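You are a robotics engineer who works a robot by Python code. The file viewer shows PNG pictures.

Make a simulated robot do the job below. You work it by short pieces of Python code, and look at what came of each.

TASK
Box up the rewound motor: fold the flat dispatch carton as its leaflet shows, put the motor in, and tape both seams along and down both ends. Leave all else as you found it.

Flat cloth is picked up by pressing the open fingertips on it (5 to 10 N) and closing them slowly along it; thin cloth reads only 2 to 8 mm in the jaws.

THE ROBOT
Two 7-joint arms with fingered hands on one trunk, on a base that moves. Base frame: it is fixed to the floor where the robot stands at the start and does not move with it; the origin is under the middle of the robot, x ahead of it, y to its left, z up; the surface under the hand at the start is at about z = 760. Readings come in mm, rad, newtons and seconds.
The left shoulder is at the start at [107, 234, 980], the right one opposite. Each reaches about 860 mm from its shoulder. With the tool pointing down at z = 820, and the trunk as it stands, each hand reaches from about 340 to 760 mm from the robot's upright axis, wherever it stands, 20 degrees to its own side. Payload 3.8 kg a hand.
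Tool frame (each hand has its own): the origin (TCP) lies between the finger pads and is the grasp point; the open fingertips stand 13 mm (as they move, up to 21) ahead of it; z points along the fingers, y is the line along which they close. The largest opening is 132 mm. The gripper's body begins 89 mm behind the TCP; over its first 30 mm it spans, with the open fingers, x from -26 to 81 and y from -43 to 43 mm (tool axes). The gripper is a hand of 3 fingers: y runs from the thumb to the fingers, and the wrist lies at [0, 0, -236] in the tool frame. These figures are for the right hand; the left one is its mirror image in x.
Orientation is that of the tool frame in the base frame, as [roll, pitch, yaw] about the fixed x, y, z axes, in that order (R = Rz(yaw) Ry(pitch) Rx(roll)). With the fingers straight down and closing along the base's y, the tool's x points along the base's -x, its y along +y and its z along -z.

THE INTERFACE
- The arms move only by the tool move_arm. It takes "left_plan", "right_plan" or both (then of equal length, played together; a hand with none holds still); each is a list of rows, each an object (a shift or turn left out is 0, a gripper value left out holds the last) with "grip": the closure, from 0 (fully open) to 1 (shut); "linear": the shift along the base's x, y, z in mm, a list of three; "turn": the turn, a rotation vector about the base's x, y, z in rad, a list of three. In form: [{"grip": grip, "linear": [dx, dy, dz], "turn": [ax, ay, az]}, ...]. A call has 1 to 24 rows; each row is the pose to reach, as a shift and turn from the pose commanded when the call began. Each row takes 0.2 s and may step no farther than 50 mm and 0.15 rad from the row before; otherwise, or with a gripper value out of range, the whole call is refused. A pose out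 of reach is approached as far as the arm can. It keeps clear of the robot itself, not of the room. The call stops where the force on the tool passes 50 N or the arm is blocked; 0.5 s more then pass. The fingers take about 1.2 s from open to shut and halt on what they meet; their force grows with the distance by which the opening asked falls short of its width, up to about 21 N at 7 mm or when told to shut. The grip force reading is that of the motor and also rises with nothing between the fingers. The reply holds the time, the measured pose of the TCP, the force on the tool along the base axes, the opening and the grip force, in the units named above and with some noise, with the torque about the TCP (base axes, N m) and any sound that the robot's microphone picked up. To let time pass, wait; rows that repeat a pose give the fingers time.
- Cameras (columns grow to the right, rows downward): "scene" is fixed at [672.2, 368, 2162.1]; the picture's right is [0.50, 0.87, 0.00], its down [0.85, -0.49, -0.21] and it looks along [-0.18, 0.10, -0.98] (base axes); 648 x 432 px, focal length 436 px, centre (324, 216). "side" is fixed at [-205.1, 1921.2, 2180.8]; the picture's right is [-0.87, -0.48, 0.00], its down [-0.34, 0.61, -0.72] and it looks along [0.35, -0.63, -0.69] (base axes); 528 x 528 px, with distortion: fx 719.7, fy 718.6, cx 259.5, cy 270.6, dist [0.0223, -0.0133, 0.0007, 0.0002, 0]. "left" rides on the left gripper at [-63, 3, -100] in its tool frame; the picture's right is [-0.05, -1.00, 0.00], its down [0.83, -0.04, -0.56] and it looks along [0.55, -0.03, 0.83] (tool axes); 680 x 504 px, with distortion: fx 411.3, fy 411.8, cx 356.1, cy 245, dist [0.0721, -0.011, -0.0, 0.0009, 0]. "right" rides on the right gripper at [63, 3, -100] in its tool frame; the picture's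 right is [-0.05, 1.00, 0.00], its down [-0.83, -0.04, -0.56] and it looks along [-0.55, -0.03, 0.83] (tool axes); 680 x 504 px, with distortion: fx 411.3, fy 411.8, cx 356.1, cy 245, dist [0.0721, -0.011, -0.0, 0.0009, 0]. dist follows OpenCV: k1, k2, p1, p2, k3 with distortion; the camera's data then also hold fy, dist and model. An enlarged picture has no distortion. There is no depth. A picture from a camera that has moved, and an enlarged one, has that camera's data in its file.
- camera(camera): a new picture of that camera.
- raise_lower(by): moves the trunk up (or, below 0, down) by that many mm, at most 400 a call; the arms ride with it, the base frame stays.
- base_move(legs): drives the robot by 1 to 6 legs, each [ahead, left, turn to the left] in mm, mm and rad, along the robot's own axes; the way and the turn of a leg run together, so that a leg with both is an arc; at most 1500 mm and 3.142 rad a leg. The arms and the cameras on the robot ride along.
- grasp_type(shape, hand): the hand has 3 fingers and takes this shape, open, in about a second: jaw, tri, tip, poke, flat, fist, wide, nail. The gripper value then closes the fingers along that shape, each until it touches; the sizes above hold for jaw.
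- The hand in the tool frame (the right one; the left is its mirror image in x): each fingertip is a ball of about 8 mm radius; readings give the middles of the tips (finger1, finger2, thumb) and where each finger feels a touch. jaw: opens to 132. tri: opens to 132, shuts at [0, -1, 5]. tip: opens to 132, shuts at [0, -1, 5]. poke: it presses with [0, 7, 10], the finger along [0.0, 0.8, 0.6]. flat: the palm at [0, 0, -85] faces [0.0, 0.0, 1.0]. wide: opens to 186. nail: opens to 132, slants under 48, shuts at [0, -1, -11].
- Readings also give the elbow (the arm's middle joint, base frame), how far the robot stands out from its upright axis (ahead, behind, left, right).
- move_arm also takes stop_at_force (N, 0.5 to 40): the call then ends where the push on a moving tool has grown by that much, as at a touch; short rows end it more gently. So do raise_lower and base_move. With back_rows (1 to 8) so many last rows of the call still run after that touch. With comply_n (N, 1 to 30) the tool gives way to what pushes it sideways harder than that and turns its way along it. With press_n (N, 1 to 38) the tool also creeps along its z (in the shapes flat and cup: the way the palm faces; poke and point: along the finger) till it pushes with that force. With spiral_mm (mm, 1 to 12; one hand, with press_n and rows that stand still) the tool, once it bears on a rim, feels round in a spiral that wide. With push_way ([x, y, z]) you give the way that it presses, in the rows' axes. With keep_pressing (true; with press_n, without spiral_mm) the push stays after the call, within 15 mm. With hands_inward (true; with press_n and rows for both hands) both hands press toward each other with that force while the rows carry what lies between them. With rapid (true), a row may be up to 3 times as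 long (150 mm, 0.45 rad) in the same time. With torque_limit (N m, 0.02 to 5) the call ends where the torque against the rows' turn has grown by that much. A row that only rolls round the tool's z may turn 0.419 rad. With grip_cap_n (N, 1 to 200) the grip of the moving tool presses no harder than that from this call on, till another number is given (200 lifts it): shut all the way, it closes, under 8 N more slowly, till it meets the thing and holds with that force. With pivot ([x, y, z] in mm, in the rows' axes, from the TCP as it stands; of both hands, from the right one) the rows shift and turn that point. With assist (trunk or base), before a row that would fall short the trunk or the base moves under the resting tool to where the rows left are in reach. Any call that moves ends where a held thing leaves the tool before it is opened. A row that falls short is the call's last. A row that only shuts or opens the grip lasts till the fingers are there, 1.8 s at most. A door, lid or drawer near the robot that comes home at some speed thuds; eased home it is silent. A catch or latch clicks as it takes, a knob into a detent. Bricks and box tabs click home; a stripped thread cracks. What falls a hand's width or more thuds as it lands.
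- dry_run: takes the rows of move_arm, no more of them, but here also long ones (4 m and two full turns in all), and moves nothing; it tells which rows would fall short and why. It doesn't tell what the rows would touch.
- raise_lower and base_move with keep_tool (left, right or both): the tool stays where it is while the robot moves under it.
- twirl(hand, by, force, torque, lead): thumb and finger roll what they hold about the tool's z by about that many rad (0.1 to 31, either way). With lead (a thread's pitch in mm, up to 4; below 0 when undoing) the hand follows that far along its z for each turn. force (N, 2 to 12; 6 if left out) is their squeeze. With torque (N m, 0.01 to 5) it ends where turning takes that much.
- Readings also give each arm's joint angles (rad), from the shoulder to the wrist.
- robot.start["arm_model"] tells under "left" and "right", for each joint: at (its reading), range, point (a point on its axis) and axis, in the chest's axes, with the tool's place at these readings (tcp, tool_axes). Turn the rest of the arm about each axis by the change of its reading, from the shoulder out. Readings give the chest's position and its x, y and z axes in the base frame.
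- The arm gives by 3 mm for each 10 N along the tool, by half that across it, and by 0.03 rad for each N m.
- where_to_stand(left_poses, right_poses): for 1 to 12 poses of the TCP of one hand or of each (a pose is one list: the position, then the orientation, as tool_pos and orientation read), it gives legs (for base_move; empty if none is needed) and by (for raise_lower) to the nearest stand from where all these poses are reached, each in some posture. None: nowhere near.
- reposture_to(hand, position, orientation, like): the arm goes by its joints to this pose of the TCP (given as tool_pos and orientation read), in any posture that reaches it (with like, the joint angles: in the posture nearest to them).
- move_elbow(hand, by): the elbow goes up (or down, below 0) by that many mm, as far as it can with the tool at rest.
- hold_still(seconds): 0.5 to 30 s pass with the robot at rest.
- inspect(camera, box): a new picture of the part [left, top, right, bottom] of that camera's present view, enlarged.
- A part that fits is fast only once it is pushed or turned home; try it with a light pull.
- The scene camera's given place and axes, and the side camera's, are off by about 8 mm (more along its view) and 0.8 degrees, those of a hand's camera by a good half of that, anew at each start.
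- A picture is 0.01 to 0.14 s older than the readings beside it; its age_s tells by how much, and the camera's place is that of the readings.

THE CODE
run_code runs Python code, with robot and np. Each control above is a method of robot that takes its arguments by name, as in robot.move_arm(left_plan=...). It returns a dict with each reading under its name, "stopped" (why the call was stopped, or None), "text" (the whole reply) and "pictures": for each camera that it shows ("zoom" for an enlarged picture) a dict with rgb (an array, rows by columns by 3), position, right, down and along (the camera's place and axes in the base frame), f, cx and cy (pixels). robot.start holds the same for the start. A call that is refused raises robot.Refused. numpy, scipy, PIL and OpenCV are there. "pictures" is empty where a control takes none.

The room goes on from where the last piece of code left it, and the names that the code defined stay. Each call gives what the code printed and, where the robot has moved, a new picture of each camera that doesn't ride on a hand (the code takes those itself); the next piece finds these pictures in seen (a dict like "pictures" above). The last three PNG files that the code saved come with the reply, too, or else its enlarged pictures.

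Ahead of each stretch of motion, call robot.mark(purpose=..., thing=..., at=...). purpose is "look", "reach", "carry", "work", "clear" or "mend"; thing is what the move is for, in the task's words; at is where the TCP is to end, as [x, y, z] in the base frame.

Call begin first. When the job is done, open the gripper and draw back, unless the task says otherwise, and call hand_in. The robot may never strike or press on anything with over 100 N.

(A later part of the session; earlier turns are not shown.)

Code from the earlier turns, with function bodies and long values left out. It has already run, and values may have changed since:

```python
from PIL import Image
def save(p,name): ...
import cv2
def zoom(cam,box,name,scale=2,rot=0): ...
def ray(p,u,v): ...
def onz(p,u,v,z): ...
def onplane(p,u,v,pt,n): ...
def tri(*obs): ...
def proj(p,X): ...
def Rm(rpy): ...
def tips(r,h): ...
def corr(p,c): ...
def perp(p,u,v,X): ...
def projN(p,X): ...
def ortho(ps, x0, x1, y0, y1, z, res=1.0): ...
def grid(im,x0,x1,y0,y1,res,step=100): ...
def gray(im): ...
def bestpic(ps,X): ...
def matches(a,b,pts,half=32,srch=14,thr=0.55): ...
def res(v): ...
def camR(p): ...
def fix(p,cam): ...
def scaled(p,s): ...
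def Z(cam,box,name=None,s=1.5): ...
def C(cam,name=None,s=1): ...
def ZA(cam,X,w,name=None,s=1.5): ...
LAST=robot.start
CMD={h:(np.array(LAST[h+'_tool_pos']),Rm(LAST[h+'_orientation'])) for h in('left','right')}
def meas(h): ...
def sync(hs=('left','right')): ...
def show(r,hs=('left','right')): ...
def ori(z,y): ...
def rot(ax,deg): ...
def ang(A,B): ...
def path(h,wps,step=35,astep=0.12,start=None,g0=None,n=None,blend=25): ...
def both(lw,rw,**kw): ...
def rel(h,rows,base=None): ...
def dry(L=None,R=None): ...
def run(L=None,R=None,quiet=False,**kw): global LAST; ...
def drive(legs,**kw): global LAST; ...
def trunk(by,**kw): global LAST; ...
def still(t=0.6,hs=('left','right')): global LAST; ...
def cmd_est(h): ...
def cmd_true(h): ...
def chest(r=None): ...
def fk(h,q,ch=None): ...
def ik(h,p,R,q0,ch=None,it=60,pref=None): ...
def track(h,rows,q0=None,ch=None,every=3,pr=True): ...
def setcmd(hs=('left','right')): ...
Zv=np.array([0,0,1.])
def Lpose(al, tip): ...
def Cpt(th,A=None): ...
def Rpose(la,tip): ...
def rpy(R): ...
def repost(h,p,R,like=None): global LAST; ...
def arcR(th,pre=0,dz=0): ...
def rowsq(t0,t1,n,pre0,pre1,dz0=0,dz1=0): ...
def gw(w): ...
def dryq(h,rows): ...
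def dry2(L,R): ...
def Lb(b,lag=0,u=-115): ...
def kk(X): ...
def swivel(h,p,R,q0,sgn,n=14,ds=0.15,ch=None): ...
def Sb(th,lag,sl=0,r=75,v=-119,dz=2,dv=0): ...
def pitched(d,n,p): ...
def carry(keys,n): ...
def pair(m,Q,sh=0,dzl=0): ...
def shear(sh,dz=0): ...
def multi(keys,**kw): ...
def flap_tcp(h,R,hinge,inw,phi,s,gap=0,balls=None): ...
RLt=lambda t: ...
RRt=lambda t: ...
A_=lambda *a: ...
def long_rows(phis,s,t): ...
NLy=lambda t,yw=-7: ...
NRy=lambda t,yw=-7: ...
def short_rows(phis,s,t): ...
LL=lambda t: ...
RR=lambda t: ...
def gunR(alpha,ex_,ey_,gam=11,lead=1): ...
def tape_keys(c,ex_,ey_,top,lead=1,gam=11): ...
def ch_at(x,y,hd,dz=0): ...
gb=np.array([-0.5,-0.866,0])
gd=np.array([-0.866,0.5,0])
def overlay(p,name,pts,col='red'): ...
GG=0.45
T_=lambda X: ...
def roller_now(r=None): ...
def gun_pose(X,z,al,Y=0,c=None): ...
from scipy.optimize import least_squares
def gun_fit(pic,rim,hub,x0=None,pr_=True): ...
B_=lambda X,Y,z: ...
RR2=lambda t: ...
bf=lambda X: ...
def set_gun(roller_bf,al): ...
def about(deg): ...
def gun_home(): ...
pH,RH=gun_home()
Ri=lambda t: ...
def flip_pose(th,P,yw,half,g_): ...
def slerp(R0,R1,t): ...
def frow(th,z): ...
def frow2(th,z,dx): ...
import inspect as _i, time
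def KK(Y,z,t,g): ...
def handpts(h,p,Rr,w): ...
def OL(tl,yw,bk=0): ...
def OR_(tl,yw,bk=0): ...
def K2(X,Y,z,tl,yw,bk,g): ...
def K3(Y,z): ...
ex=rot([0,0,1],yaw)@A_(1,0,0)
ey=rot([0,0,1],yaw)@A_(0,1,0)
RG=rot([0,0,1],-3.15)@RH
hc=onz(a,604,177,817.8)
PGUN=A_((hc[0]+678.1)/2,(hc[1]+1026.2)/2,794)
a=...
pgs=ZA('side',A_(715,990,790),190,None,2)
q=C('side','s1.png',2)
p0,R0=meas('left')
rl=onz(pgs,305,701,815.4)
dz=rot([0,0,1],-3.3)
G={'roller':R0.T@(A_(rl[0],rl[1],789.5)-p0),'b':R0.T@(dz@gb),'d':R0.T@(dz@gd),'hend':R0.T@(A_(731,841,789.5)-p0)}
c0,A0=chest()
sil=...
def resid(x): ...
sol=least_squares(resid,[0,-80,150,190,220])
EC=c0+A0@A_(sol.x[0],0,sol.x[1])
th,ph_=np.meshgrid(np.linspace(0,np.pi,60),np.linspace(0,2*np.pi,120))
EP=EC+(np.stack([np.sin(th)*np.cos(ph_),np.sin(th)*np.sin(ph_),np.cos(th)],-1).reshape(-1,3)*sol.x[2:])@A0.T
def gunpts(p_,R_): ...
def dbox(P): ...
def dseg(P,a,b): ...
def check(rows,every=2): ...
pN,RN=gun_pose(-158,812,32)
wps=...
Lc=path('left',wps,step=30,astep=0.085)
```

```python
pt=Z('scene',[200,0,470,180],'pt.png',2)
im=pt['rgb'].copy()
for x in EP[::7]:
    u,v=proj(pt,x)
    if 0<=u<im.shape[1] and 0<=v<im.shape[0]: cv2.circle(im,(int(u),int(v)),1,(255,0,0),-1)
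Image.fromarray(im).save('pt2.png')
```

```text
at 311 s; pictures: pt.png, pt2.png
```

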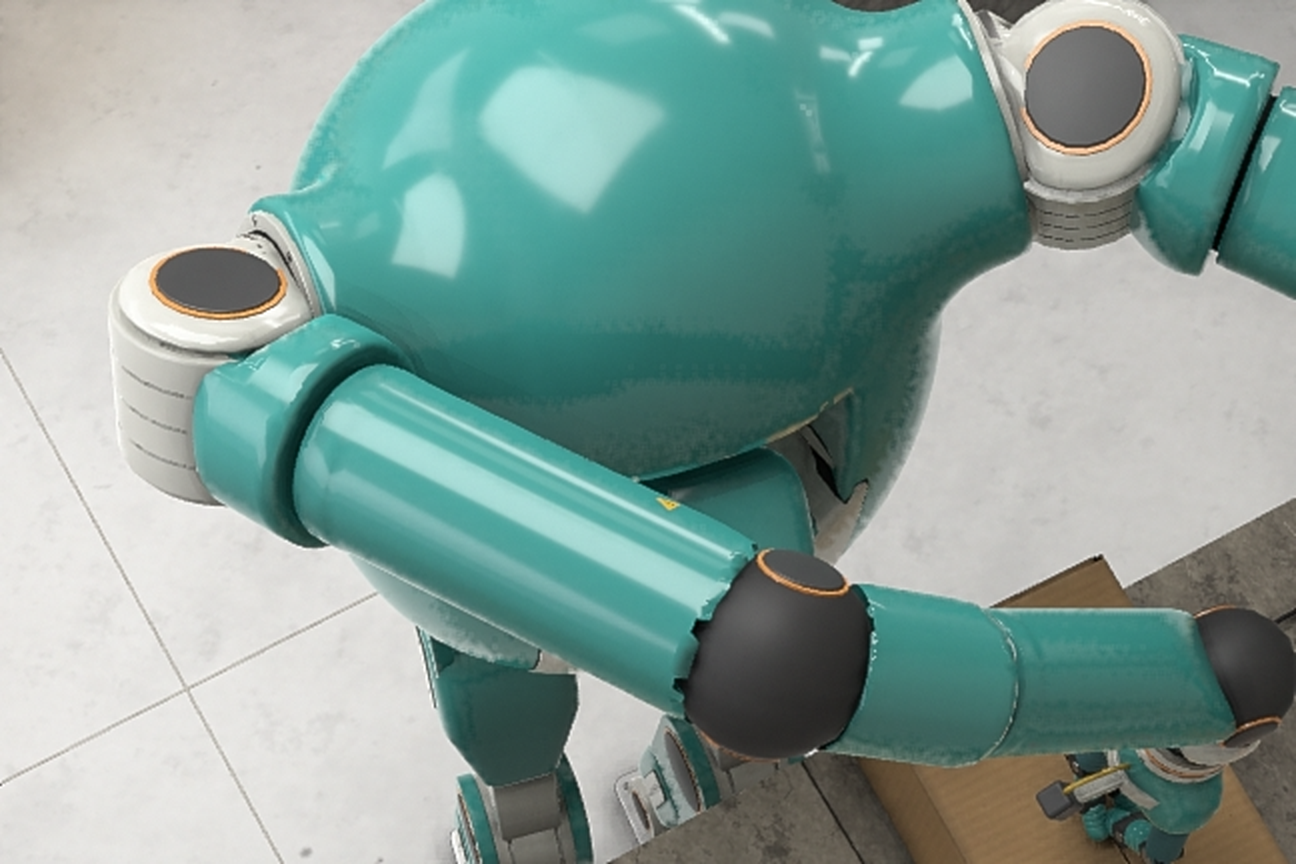

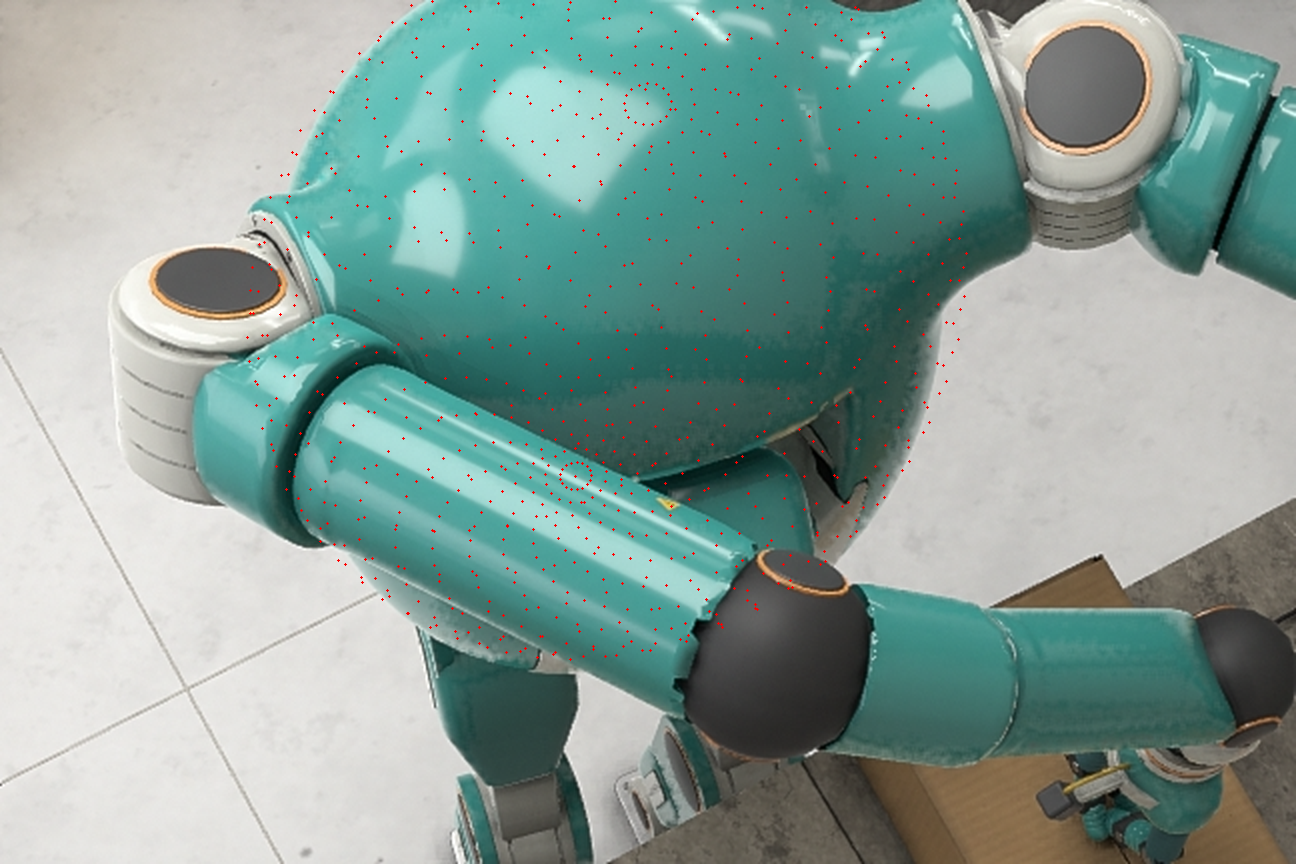

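```python
sil2=[(425,5),(360,60),(315,125),(295,180),(938,340),(925,405),(890,485),(850,545),(355,562),(400,612),(470,652)]
def resid(x):
    c=c0+A0@A_(x[0],0,x[1]); S=np.diag(1/np.array([x[2],x[3],x[4]]))@A0.T; o_=[]
    for pic,ss_ in((q,sil),(pt,sil2)):
        for uv in ss_:
            o,d=ray(pic,*uv); o2=S@(o-c); d2=S@d; d2/=np.linalg.norm(d2); o_.append((np.linalg.norm(o2-d2*(o2@d2))-1)*190)
    return o_
sol=least_squares(resid,sol.x); print(sol.x.round(),np.round(sol.fun))
U=np.stack([np.sin(th)*np.cos(ph_),np.sin(th)*np.sin(ph_),np.cos(th)],-1).reshape(-1,3)
def tdist(P_,ch):
    c,A=ch; Q=(P_-c-A@A_(sol.x[0],0,sol.x[1]))@A; r_=np.linalg.norm(Q/sol.x[2:],axis=1); g_=np.linalg.norm(Q/sol.x[2:]**2,axis=1)/r_
    return float(((r_-1)/g_).min())
near=[gun_pose(-156,812,32),gun_pose(-143.5,840,32),gun_pose(-143.5,868,32),gun_pose(-130,878,32)]
far=[gun_pose(152,861,-40),gun_pose(143.5,811,-40),(A_(681,1021.7,794),RH)]
def wr(p_,R_): return p_-R_[:,2]*236
for hd in(-10,-20,-30):
  for bx in(60,80,100,120):
    for by in(660,690,720):
        ch=ch_at(bx,by,hd); td=min(tdist(gunpts(*x),ch) for x in near)
        pts=fk('left',np.array(LAST['left_joint angles']),ch)[2]; ptr=fk('right',np.array(LAST['right_joint angles']),ch)[2]
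        print(hd,bx,by,'belly',round(td),'far',[round(np.linalg.norm(wr(*x)-pts[1])) for x in far],'near',round(min(np.linalg.norm(wr(*x)-pts[1]) for x in near)),'R',round(np.linalg.norm(wr(*meas('right'))-ptr[1])))
print(np.linalg.norm(pts[3]-pts[1]),np.linalg.norm(pts[5]-pts[3]))
```

```text
[  -2. -183.  193.  209.  283.] [-3.  4.  3.  3. -4. -5.  2.  2.  1.  2.  3.  1.  1. -2. -2.  0.  0. -3. -6. -4. -2.  1. -2.  3.  4.]
-10 60 660 belly 52 far [643, 657, 581] near 335 R 622
-10 60 690 belly 32 far [633, 648, 575] near 314 R 601
-10 60 720 belly 13 far [625, 639, 570] near 295 R 580
-10 80 660 belly 39 far [626, 641, 562] near 328 R 609
-10 80 690 belly 17 far [616, 631, 556] near 307 R 587
-10 80 720 belly -3 far [607, 622, 551] near 287 R 566
-10 100 660 belly 28 far [610, 625, 544] near 322 R 597
-10 100 690 belly 4 far [599, 615, 537] near 301 R 574
-10 100 720 belly -17 far [590, 606, 532] near 280 R 552
-10 120 660 belly 17 far [593, 609, 525] near 318 R 584
-10 120 690 belly -8 far [582, 598, 518] near 295 R 561
-10 120 720 belly -31 far [573, 589, 513] near 275 R 539
-20 60 660 belly 44 far [617, 632, 549] near 336 R 647
-20 60 690 belly 23 far [606, 621, 542] near 313 R 626
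-20 60 720 belly 5 far [596, 612, 536] near 292 R 606
-20 80 660 belly 31 far [601, 617, 531] near 331 R 633
-20 80 690 belly 9 far [589, 605, 523] near 308 R 612
-20 80 720 belly -11 far [579, 595, 517] near 287 R 591
-20 100 660 belly 19 far [585, 601, 513] near 328 R 620
-20 100 690 belly -5 far [573, 590, 505] near 304 R 598
-20 100 720 belly -26 far [562, 579, 499] near 282 R 577
-20 120 660 belly 8 far [569, 586, 495] near 325 R 606
-20 120 690 belly -17 far [557, 574, 487] near 302 R 584
-20 120 720 belly -40 far [546, 564, 480] near 280 R 563
-30 60 660 belly 35 far [599, 615, 525] near 347 R 667
-30 60 690 belly 14 far [586, 602, 516] near 323 R 648
-30 60 720 belly -4 far [575, 591, 508] near 300 R 629
-30 80 660 belly 22 far [583, 600, 507] near 345 R 653
-30 80 690 belly 0 far [570, 587, 497] near 320 R 633
-30 80 720 belly -20 far [558, 576, 490] near 297 R 614
-30 100 660 belly 11 far [568, 585, 489] near 343 R 638
-30 100 690 belly -13 far [554, 572, 479] near 319 R 618
-30 100 720 belly -35 far [542, 560, 471] near 296 R 598
-30 120 660 belly 0 far [552, 571, 472] near 343 R 624
-30 120 690 belly -25 far [539, 557, 461] near 319 R 603
-30 120 720 belly -49 far [526, 545, 453] near 296 R 583
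323.7683344121985 299.156554312959
at 311 s; pictures: none, as the robot has not moved
```

```python
ch=ch_at(52,700,-4); print('belly',min(tdist(gunpts(*x),ch) for x in near), ik('right',*meas('right'),LAST['right_joint angles'],ch)[0].round(2))
robot.mark(purpose='carry',thing='tape gun',at=pN.round().tolist())
La=path('left',wps[:2]+[(A_(590,1085,945),slerp(RG,RN,0.38),GG)],step=28,astep=0.08)
r=run(La); a=C('left','a.png',1.5)
```

```text
belly 36.029176294165346 [ 2.  -0.1 -1.7  0.9 -1.2  1.2  1.3]
t 313.6 stopped: None
  left [ 590.4 1083.3  944. ] z [-0.01, -0.56, -0.83] y [-0.77, 0.53, -0.35] F [0.7, 0.0, -3.9] T [0.06, 0.05, -0.01] w 99.4 gf 21.2 
      q [1.466, 1.74, -1.705, 1.522, -0.611, 1.136, -0.796] elb [316.4, 1234.9, 1254.1]
  > left_touch: [[-11.6, 52.5, 4.7], [9.9, 51.8, 6.4], [-0.1, -52.7, 3.6]]
  > right_still pressing with: 13
  > left joints allow a turn about the tool's z of: [2.269, -3.84]
at 314 s; pictures: scene, side, a.png
```

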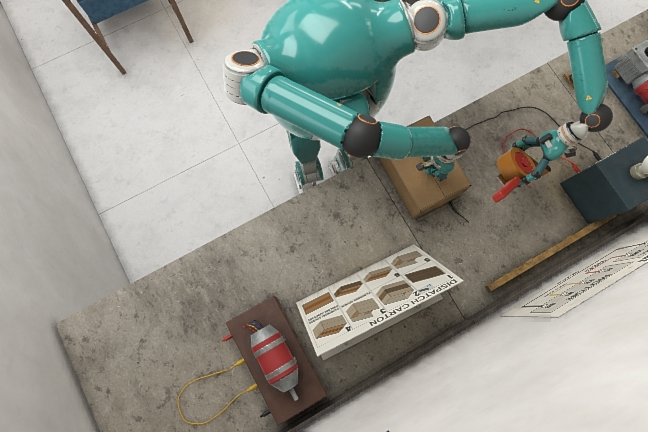

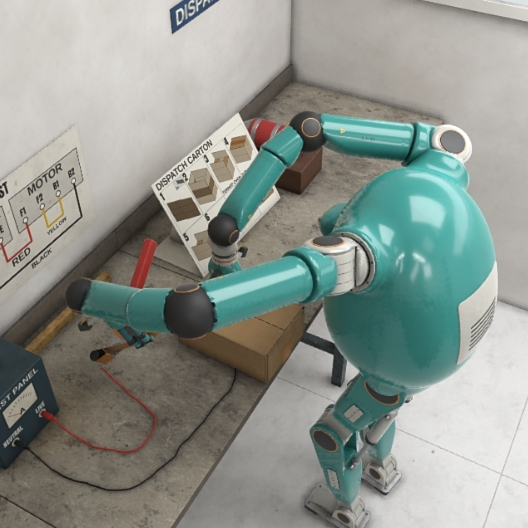

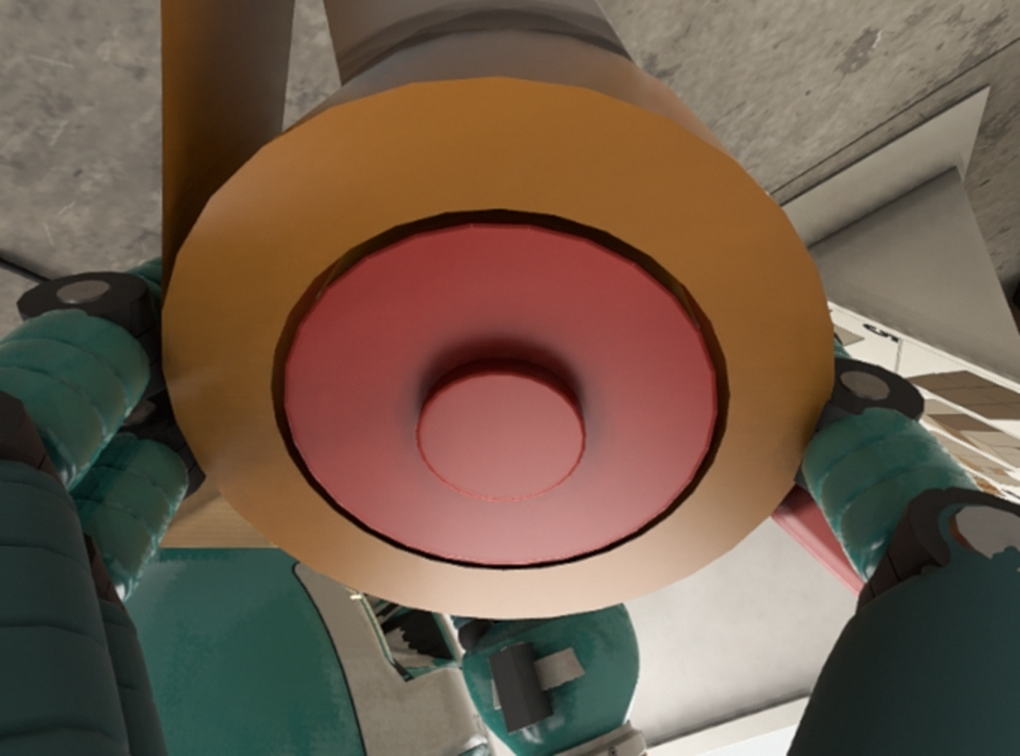

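```python
r=drive([[-53.5,-25.5,0.0995]],keep_tool='right'); print(bf(meas('right')[0]))
c0,A0=chest(); EC=c0+A0@A_(sol.x[0],0,sol.x[1]); EP=EC+(U*sol.x[2:])@A0.T
setcmd(['left'])
pN,RN=gun_pose(-157,812,33); Ra_=CMD['left'][1]
Lc=path('left',[(A_(350,1095,958),slerp(Ra_,RN,0.8),GG),(A_(pN[0]-2,1035,940),RN,GG),(pN,RN,GG)],step=28,astep=0.085); check(Lc); print(len(Lc),dryq('left',Lc))
```

```text
t 315.3 stopped: None
  left [ 492.9 1110.8  945.1] z [0.04, -0.56, -0.83] y [-0.82, 0.45, -0.35] F [-0.4, -0.1, -2.8] T [0.05, 0.0, 0.02] w 99.4 gf 20.9 
      q [1.464, 1.737, -1.705, 1.511, -0.604, 1.147, -0.799] elb [210.8, 1234.3, 1253.4]
  right [468.  883.9 876.1] z [0.01, 0.0, -1.0] y [-1.0, 0.03, -0.01] F [-0.7, -1.6, 14.0] T [-0.04, 0.01, -0.05] w 0.0 gf 21.3 
      q [2.059, -0.124, -1.89, 0.915, -0.976, 1.126, 1.243] elb [346.3, 633.9, 1220.9]
  > left_touch: [[-11.0, 51.9, 5.5], [9.9, 52.2, 5.3], [0.7, -52.5, 4.0]]
  > right_still pressing with: 13
  base [55.0, 704.0, -0.068] chest [44.6, 700.9, 1175.4]
[ 37.7   1.2 876.1]
0 [ 479. 1109.  947.] [1.4, 1.8, -1.7, 1.5, -0.5, 1.2, -0.9] 0 | trunk 360 box 114 hbox 140 zmin 842 rhand 110 upper 367 fore 219
2 [ 449. 1106.  949.] [1.3, 1.8, -1.6, 1.5, -0.3, 1.2, -1.1] 0 | trunk 334 box 118 hbox 144 zmin 833 rhand 100 upper 349 fore 219
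4 [ 419. 1103.  952.] [1.1, 1.8, -1.6, 1.5, -0.1, 1.3, -1.3] 0 | trunk 308 box 117 hbox 140 zmin 828 rhand 106 upper 328 fore 219
6 [ 389. 1099.  955.] [1.0, 1.8, -1.6, 1.5, 0.0, 1.4, -1.4] 0 | trunk 284 box 113 hbox 133 zmin 826 rhand 126 upper 305 fore 216
8 [ 359. 1096.  957.] [0.9, 1.8, -1.6, 1.5, 0.1, 1.5, -1.6] 0 | trunk 263 box 103 hbox 124 zmin 827 rhand 157 upper 279 fore 209
10 [ 316. 1079.  953.] [0.7, 1.8, -1.6, 1.6, 0.2, 1.6, -1.7] 0 | trunk 223 box 79 hbox 105 zmin 824 rhand 176 upper 256 fore 207
12 [ 268. 1056.  946.] [0.6, 1.8, -1.6, 1.7, 0.2, 1.5, -1.8] 0 | trunk 178 box 49 hbox 105 zmin 819 rhand 199 upper 218 fore 209
14 [ 225. 1030.  939.] [0.5, 1.8, -1.6, 1.8, 0.2, 1.5, -2.0] 0 | trunk 134 box 25 hbox 121 zmin 814 rhand 219 upper 184 fore 211
16 [226. 976. 934.] [0.5, 1.8, -1.5, 2.0, 0.2, 1.3, -2.0] 0 | trunk 91 box 18 hbox 97 zmin 809 rhand 197 upper 191 fore 218
18 [226. 923. 928.] [0.5, 1.7, -1.5, 2.1, 0.2, 1.1, -2.0] 0 | trunk 53 box 15 hbox 46 zmin 803 rhand 187 upper 199 fore 219
19 [227. 896. 925.] [0.4, 1.7, -1.4, 2.2, 0.2, 1.1, -2.0] 0 | trunk 36 box 14 hbox 25 zmin 800 rhand 186 upper 205 fore 219
20 every row is in reach
at 315 s; pictures: scene, side
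```

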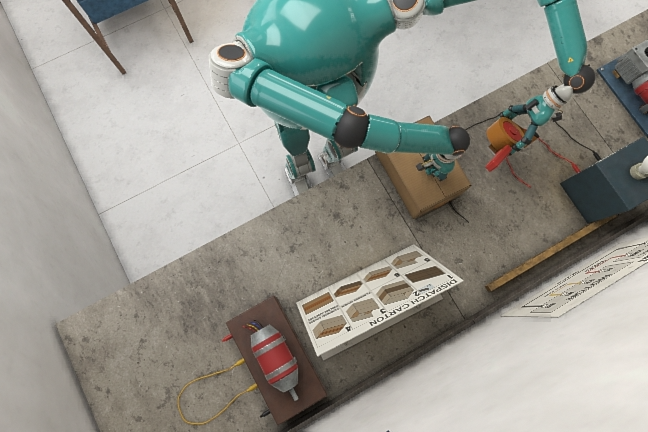

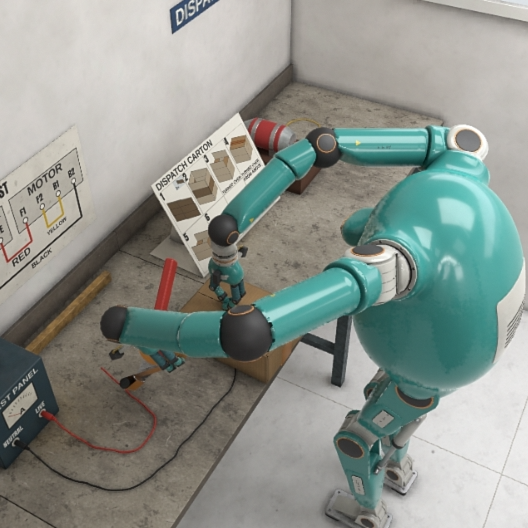

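```python
r=run(Lc); print(roller_now())
a=C('left','a.png',1.5); pb=ZA('scene',B_(-120,0,850),90,'pb.png',2); ps=ZA('side',B_(-130,0,850),130,'ps.png',2); b=C('right',None,1.5)
```

```text
t 319.8 stopped: None
  left [226.4 897.1 925.4] z [-0.04, -1.0, 0.0] y [-0.77, 0.03, -0.63] F [-1.2, -0.9, -4.4] T [0.03, 0.02, 0.01] w 99.0 gf 20.9 
      q [0.878, 1.681, -1.934, 2.161, 0.271, 1.077, -2.08] elb [185.0, 1249.6, 1194.1]
  > left_touch: [[-11.8, 52.4, 5.1], [9.7, 51.9, 5.0], [0.8, -52.5, 4.1]]
  > right_still pressing with: 13
  > left joints allow a turn about the tool's z of: [1.047, -5.236]
[-157.7    0.3  812. ]
at 320 s; pictures: scene, side, a.png, pb.png, ps.png
```

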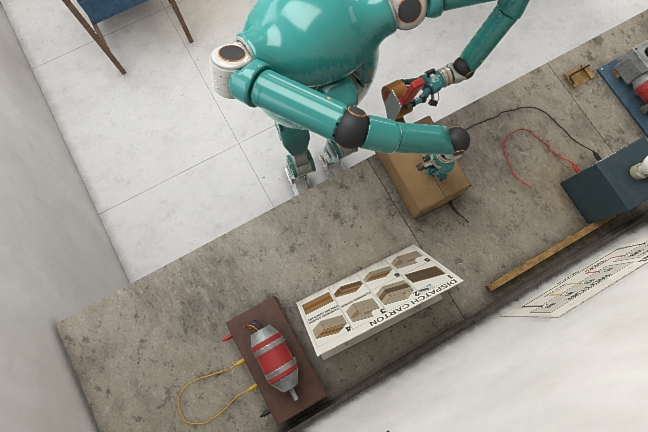

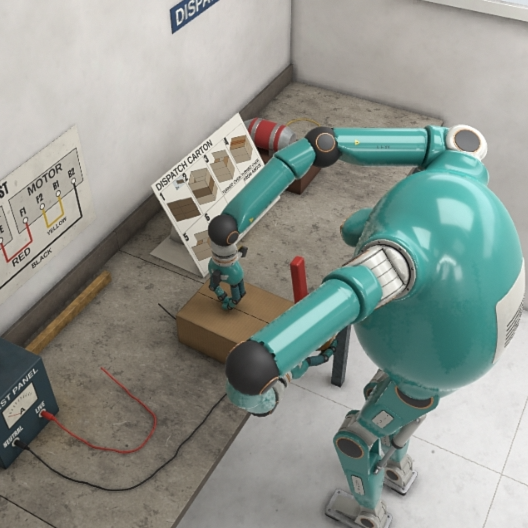

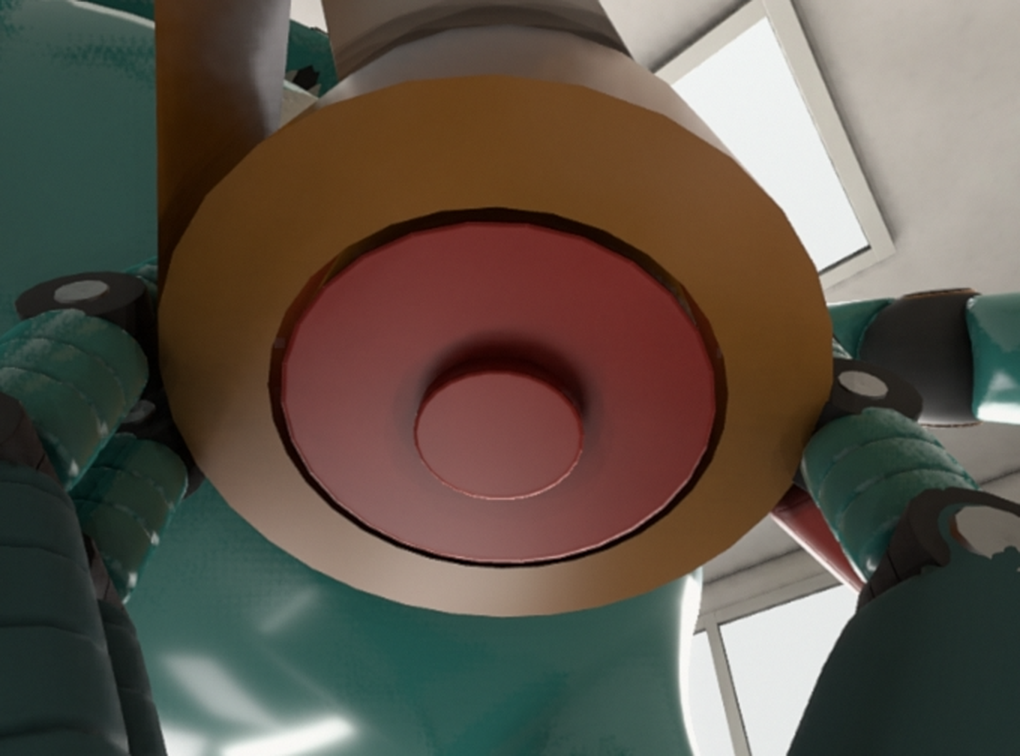

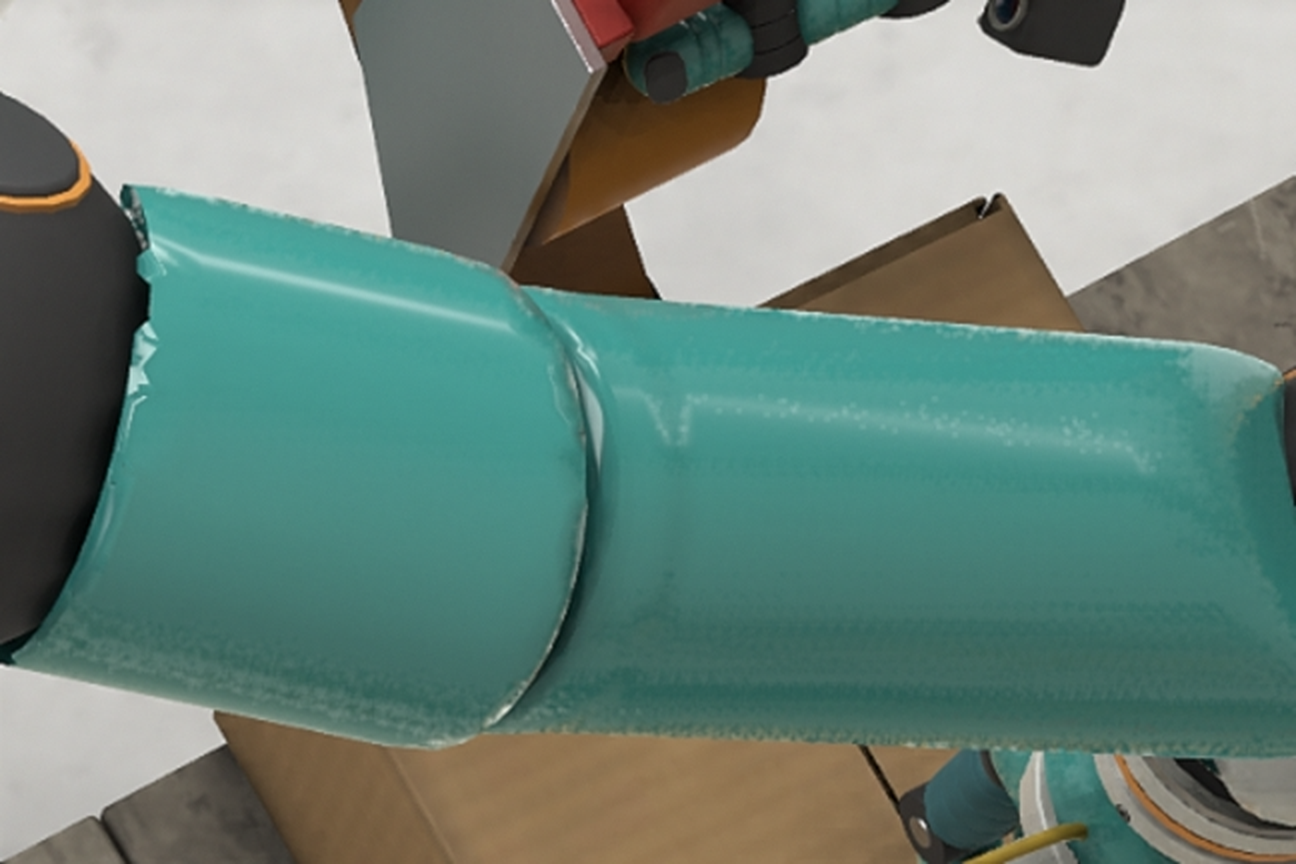

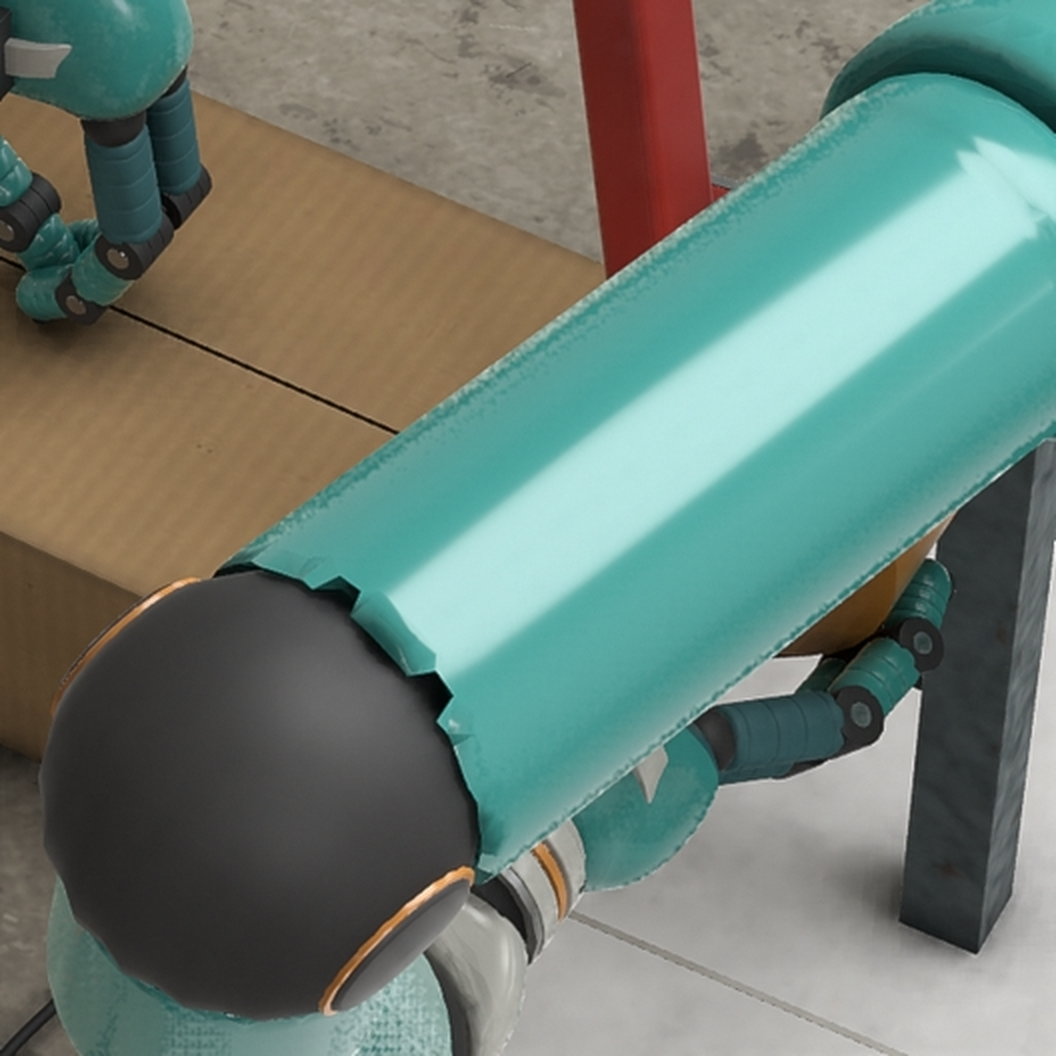

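```python
import linecache
robot.mark(purpose='work',thing='tape on the top seam (down the near end)',at=gun_pose(-143,860,33)[0].round().tolist())
PL=[gun_pose(X,812,33,Y=0)+(GG,) for X in (-151,-146,-143,-142,-142,-142)]
r=run(PL,None,press_n=7,push_way=[float(x) for x in ex]); print(roller_now()); show(r,('right',))
a=C('left','a.png',1.5)
```

```text
t 321.1 stopped: None
  left [245.1 894.9 924.9] z [-0.05, -1.0, 0.0] y [-0.79, 0.04, -0.62] F [-6.3, -0.4, -3.8] T [0.05, 0.69, -0.06] w 98.9 gf 20.9 
      q [0.902, 1.663, -1.909, 2.131, 0.283, 1.082, -2.012] elb [195.2, 1250.6, 1191.3]
  > left_mean force: [-5.47, 0.46, -3.42]
  > left_touch: [[-11.1, 52.7, 5.3], [10.1, 52.2, 5.3], [0.2, -51.5, 4.6]]
  > right_mean force: [0.4, -0.93, 12.7]
  > right_still pressing with: 13
  > left joints allow a turn about the tool's z of: [1.047, -5.236]
  > heard: rip
[-141.4   -1.4  810.6]
t 321.1 stopped: None
  right [468.  883.9 876.1] z [0.01, 0.0, -1.0] y [-1.0, 0.03, -0.01] F [-1.3, -0.3, 13.4] T [-0.07, -0.02, -0.05] w 0.0 gf 21.1 
      q [2.066, -0.119, -1.89, 0.927, -0.977, 1.122, 1.248] elb [348.0, 634.2, 1222.8]
  > left_mean force: [-5.47, 0.46, -3.42]
  > left_touch: [[-11.1, 52.7, 5.3], [10.1, 52.2, 5.3], [0.2, -51.5, 4.6]]
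  > right_mean force: [0.4, -0.93, 12.7]
  > right_still pressing with: 13
  > left joints allow a turn about the tool's z of: [1.047, -5.236]
  > heard: rip
at 321 s; pictures: scene, side, a.png
```

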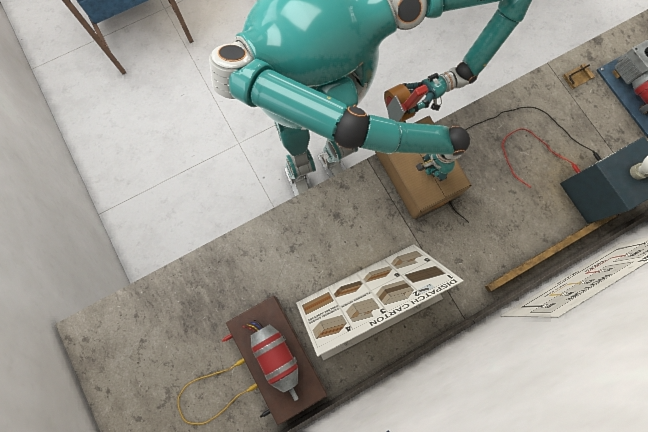

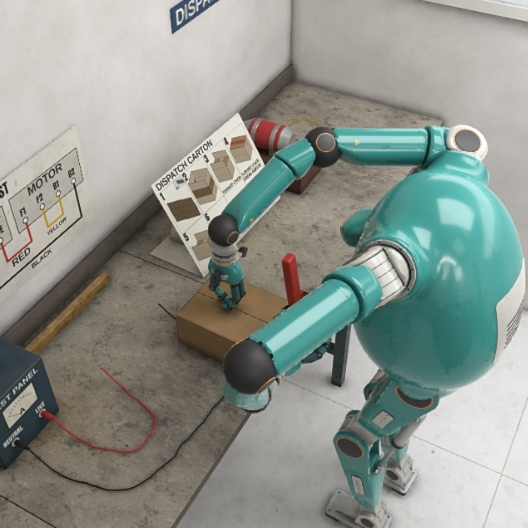

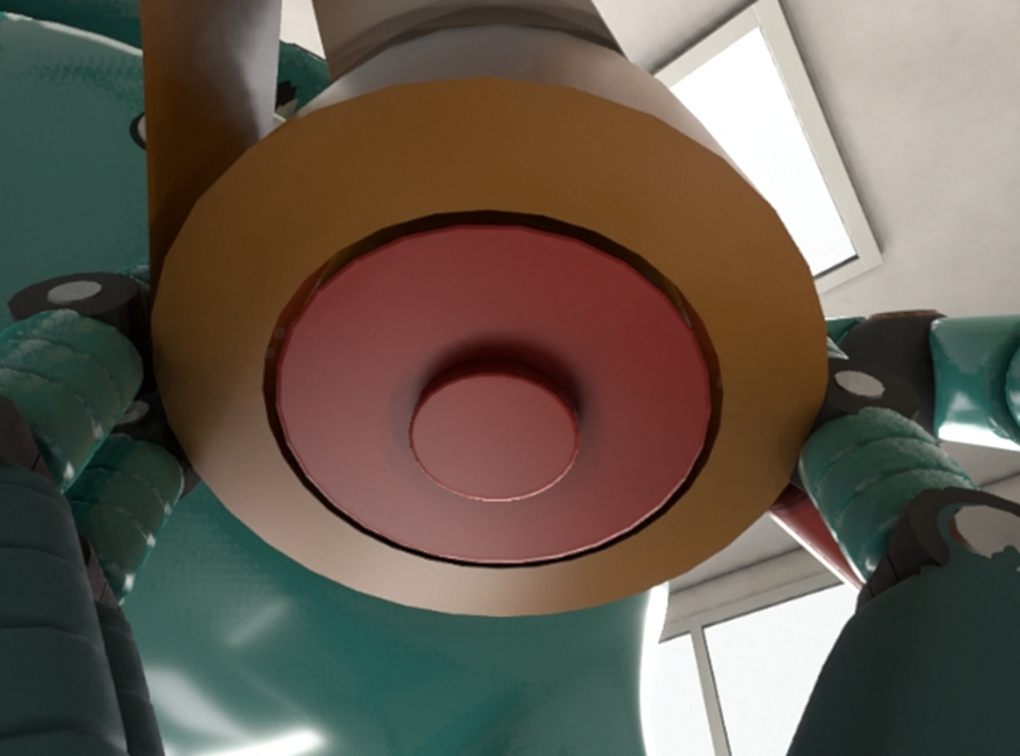

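```python
p_,R_=CMD['left']
PL=[(p_+Zv*dz+ey*min(1.0,dz/20),R_,GG) for dz in (3,9,17,25,33,41,47)]
r=run(PL,None,press_n=7,push_way=[float(x) for x in ex]); print(roller_now())
a=C('left','a.png',1.5)
ct=cmd_true('left'); Rc_=cmd_est('left')[1]; print('cmd roller',bf(ct+Rc_@G['roller']),np.degrees(ang(Rc_,RN)))
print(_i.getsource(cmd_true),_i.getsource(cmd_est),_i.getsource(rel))
```

```text
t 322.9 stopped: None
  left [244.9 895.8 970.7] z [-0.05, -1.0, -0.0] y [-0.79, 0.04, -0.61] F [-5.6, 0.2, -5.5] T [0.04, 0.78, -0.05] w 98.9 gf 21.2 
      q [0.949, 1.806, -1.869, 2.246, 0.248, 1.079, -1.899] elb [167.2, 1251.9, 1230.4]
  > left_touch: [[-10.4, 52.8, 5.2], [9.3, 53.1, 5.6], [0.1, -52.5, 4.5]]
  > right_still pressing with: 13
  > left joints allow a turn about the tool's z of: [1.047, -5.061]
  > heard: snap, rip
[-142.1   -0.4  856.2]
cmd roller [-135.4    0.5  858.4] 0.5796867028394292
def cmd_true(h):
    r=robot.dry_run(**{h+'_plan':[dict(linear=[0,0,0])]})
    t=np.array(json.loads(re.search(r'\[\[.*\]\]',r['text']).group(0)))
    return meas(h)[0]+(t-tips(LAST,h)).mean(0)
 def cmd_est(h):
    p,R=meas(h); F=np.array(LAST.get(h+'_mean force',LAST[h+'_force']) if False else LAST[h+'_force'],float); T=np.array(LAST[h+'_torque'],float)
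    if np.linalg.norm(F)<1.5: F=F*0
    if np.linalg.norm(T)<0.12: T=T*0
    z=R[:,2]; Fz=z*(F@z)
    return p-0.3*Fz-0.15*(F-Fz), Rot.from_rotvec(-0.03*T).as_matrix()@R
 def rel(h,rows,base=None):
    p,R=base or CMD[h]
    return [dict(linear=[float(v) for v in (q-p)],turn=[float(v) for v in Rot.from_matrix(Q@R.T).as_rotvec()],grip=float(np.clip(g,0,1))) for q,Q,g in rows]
at 323 s; pictures: scene, side, a.png
```

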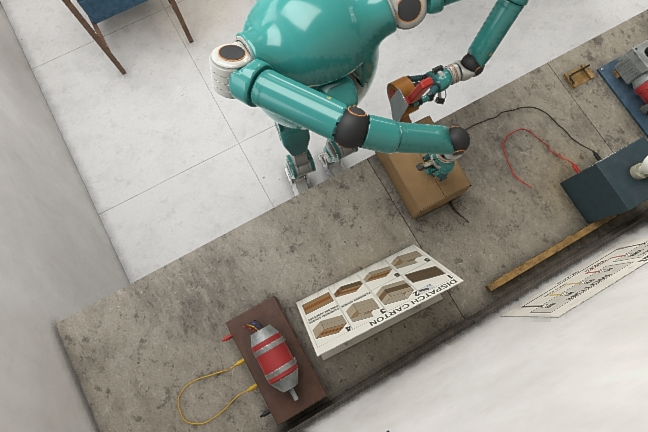

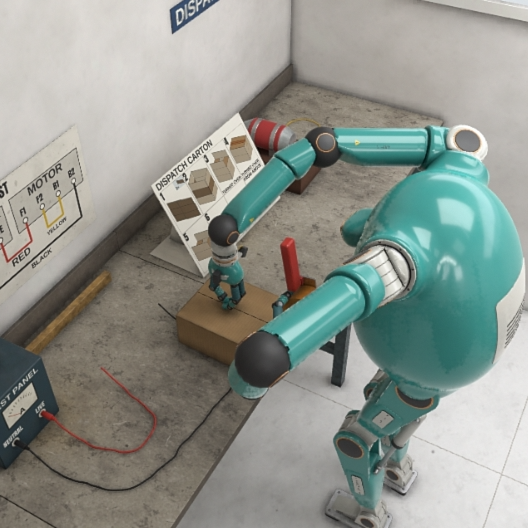

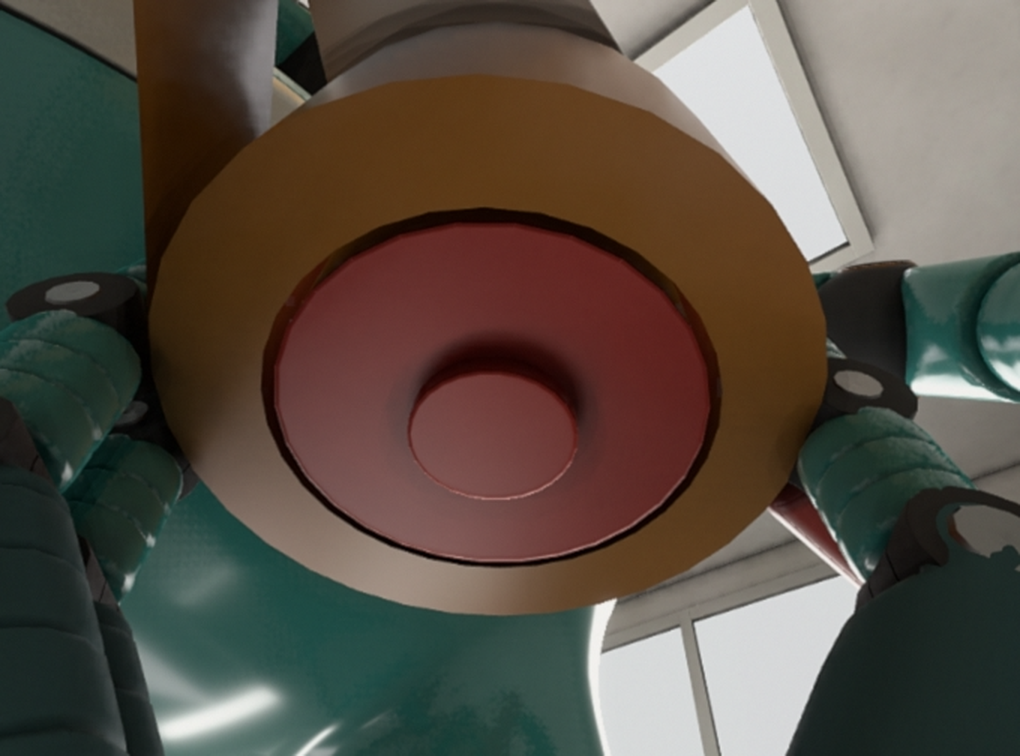

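```python
ps=ZA('side',B_(-130,0,850),130,'ps.png',2); pb=ZA('scene',B_(-140,0,880),70,'pb.png',2)
z2=Z('left',[60,0,300,178],'z2.png',1.5)
print(LAST['text'])
```

```text
time_s: 322.9
left_tool_pos: [244.9, 895.8, 970.7]
left_orientation: [-1.571, -0.911, 3.094]
left_force: [-5.6, 0.2, -5.5]
left_torque: [0.04, 0.78, -0.05]
left_gripper_width: 98.9
left_finger_force: 21.2
left_shape: jaw
left_fingertips: [[-12.2, 58.8, 5.7], [12.4, 58.3, 4.3], [0.7, -58.0, 4.8]]
left_touch: [[-10.4, 52.8, 5.2], [9.3, 53.1, 5.6], [0.1, -52.5, 4.5]]
left_joint angles: [0.949, 1.806, -1.869, 2.246, 0.248, 1.079, -1.899]
left_elbow: [167.2, 1251.9, 1230.4]
right_tool_pos: [468.0, 883.9, 876.1]
right_orientation: [-3.133, 0.001, -1.605]
right_force: [-0.7, -0.3, 13.3]
right_still pressing with: 13
right_torque: [-0.06, -0.03, -0.03]
right_gripper_width: 0.0
right_finger_force: 20.6
right_shape: jaw
right_fingertips: [[11.9, 1.2, 3.5], [-12.4, 2.0, 2.3], [-0.5, -0.3, 1.3]]
right_joint angles: [2.066, -0.119, -1.89, 0.927, -0.977, 1.122, 1.248]
right_elbow: [348.0, 634.2, 1222.8]
left joints allow a turn about the tool's z of: [1.047, -5.061]
trunk travel left (down, up): [-471.0, 10.0]
robot x, y, heading: [55.3, 704.2, -0.07]
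stands out: [452.0, 280.0, 628.0, 321.0]
chest position: [45.4, 701.1, 1174.9]
chest axes: [[0.9822, -0.0679, -0.175], [0.069, 0.9976, 0.0003], [0.1745, -0.0124, 0.9846]]
heard: snap, rip
at 323 s; pictures: ps.png, pb.png, z2.png
```

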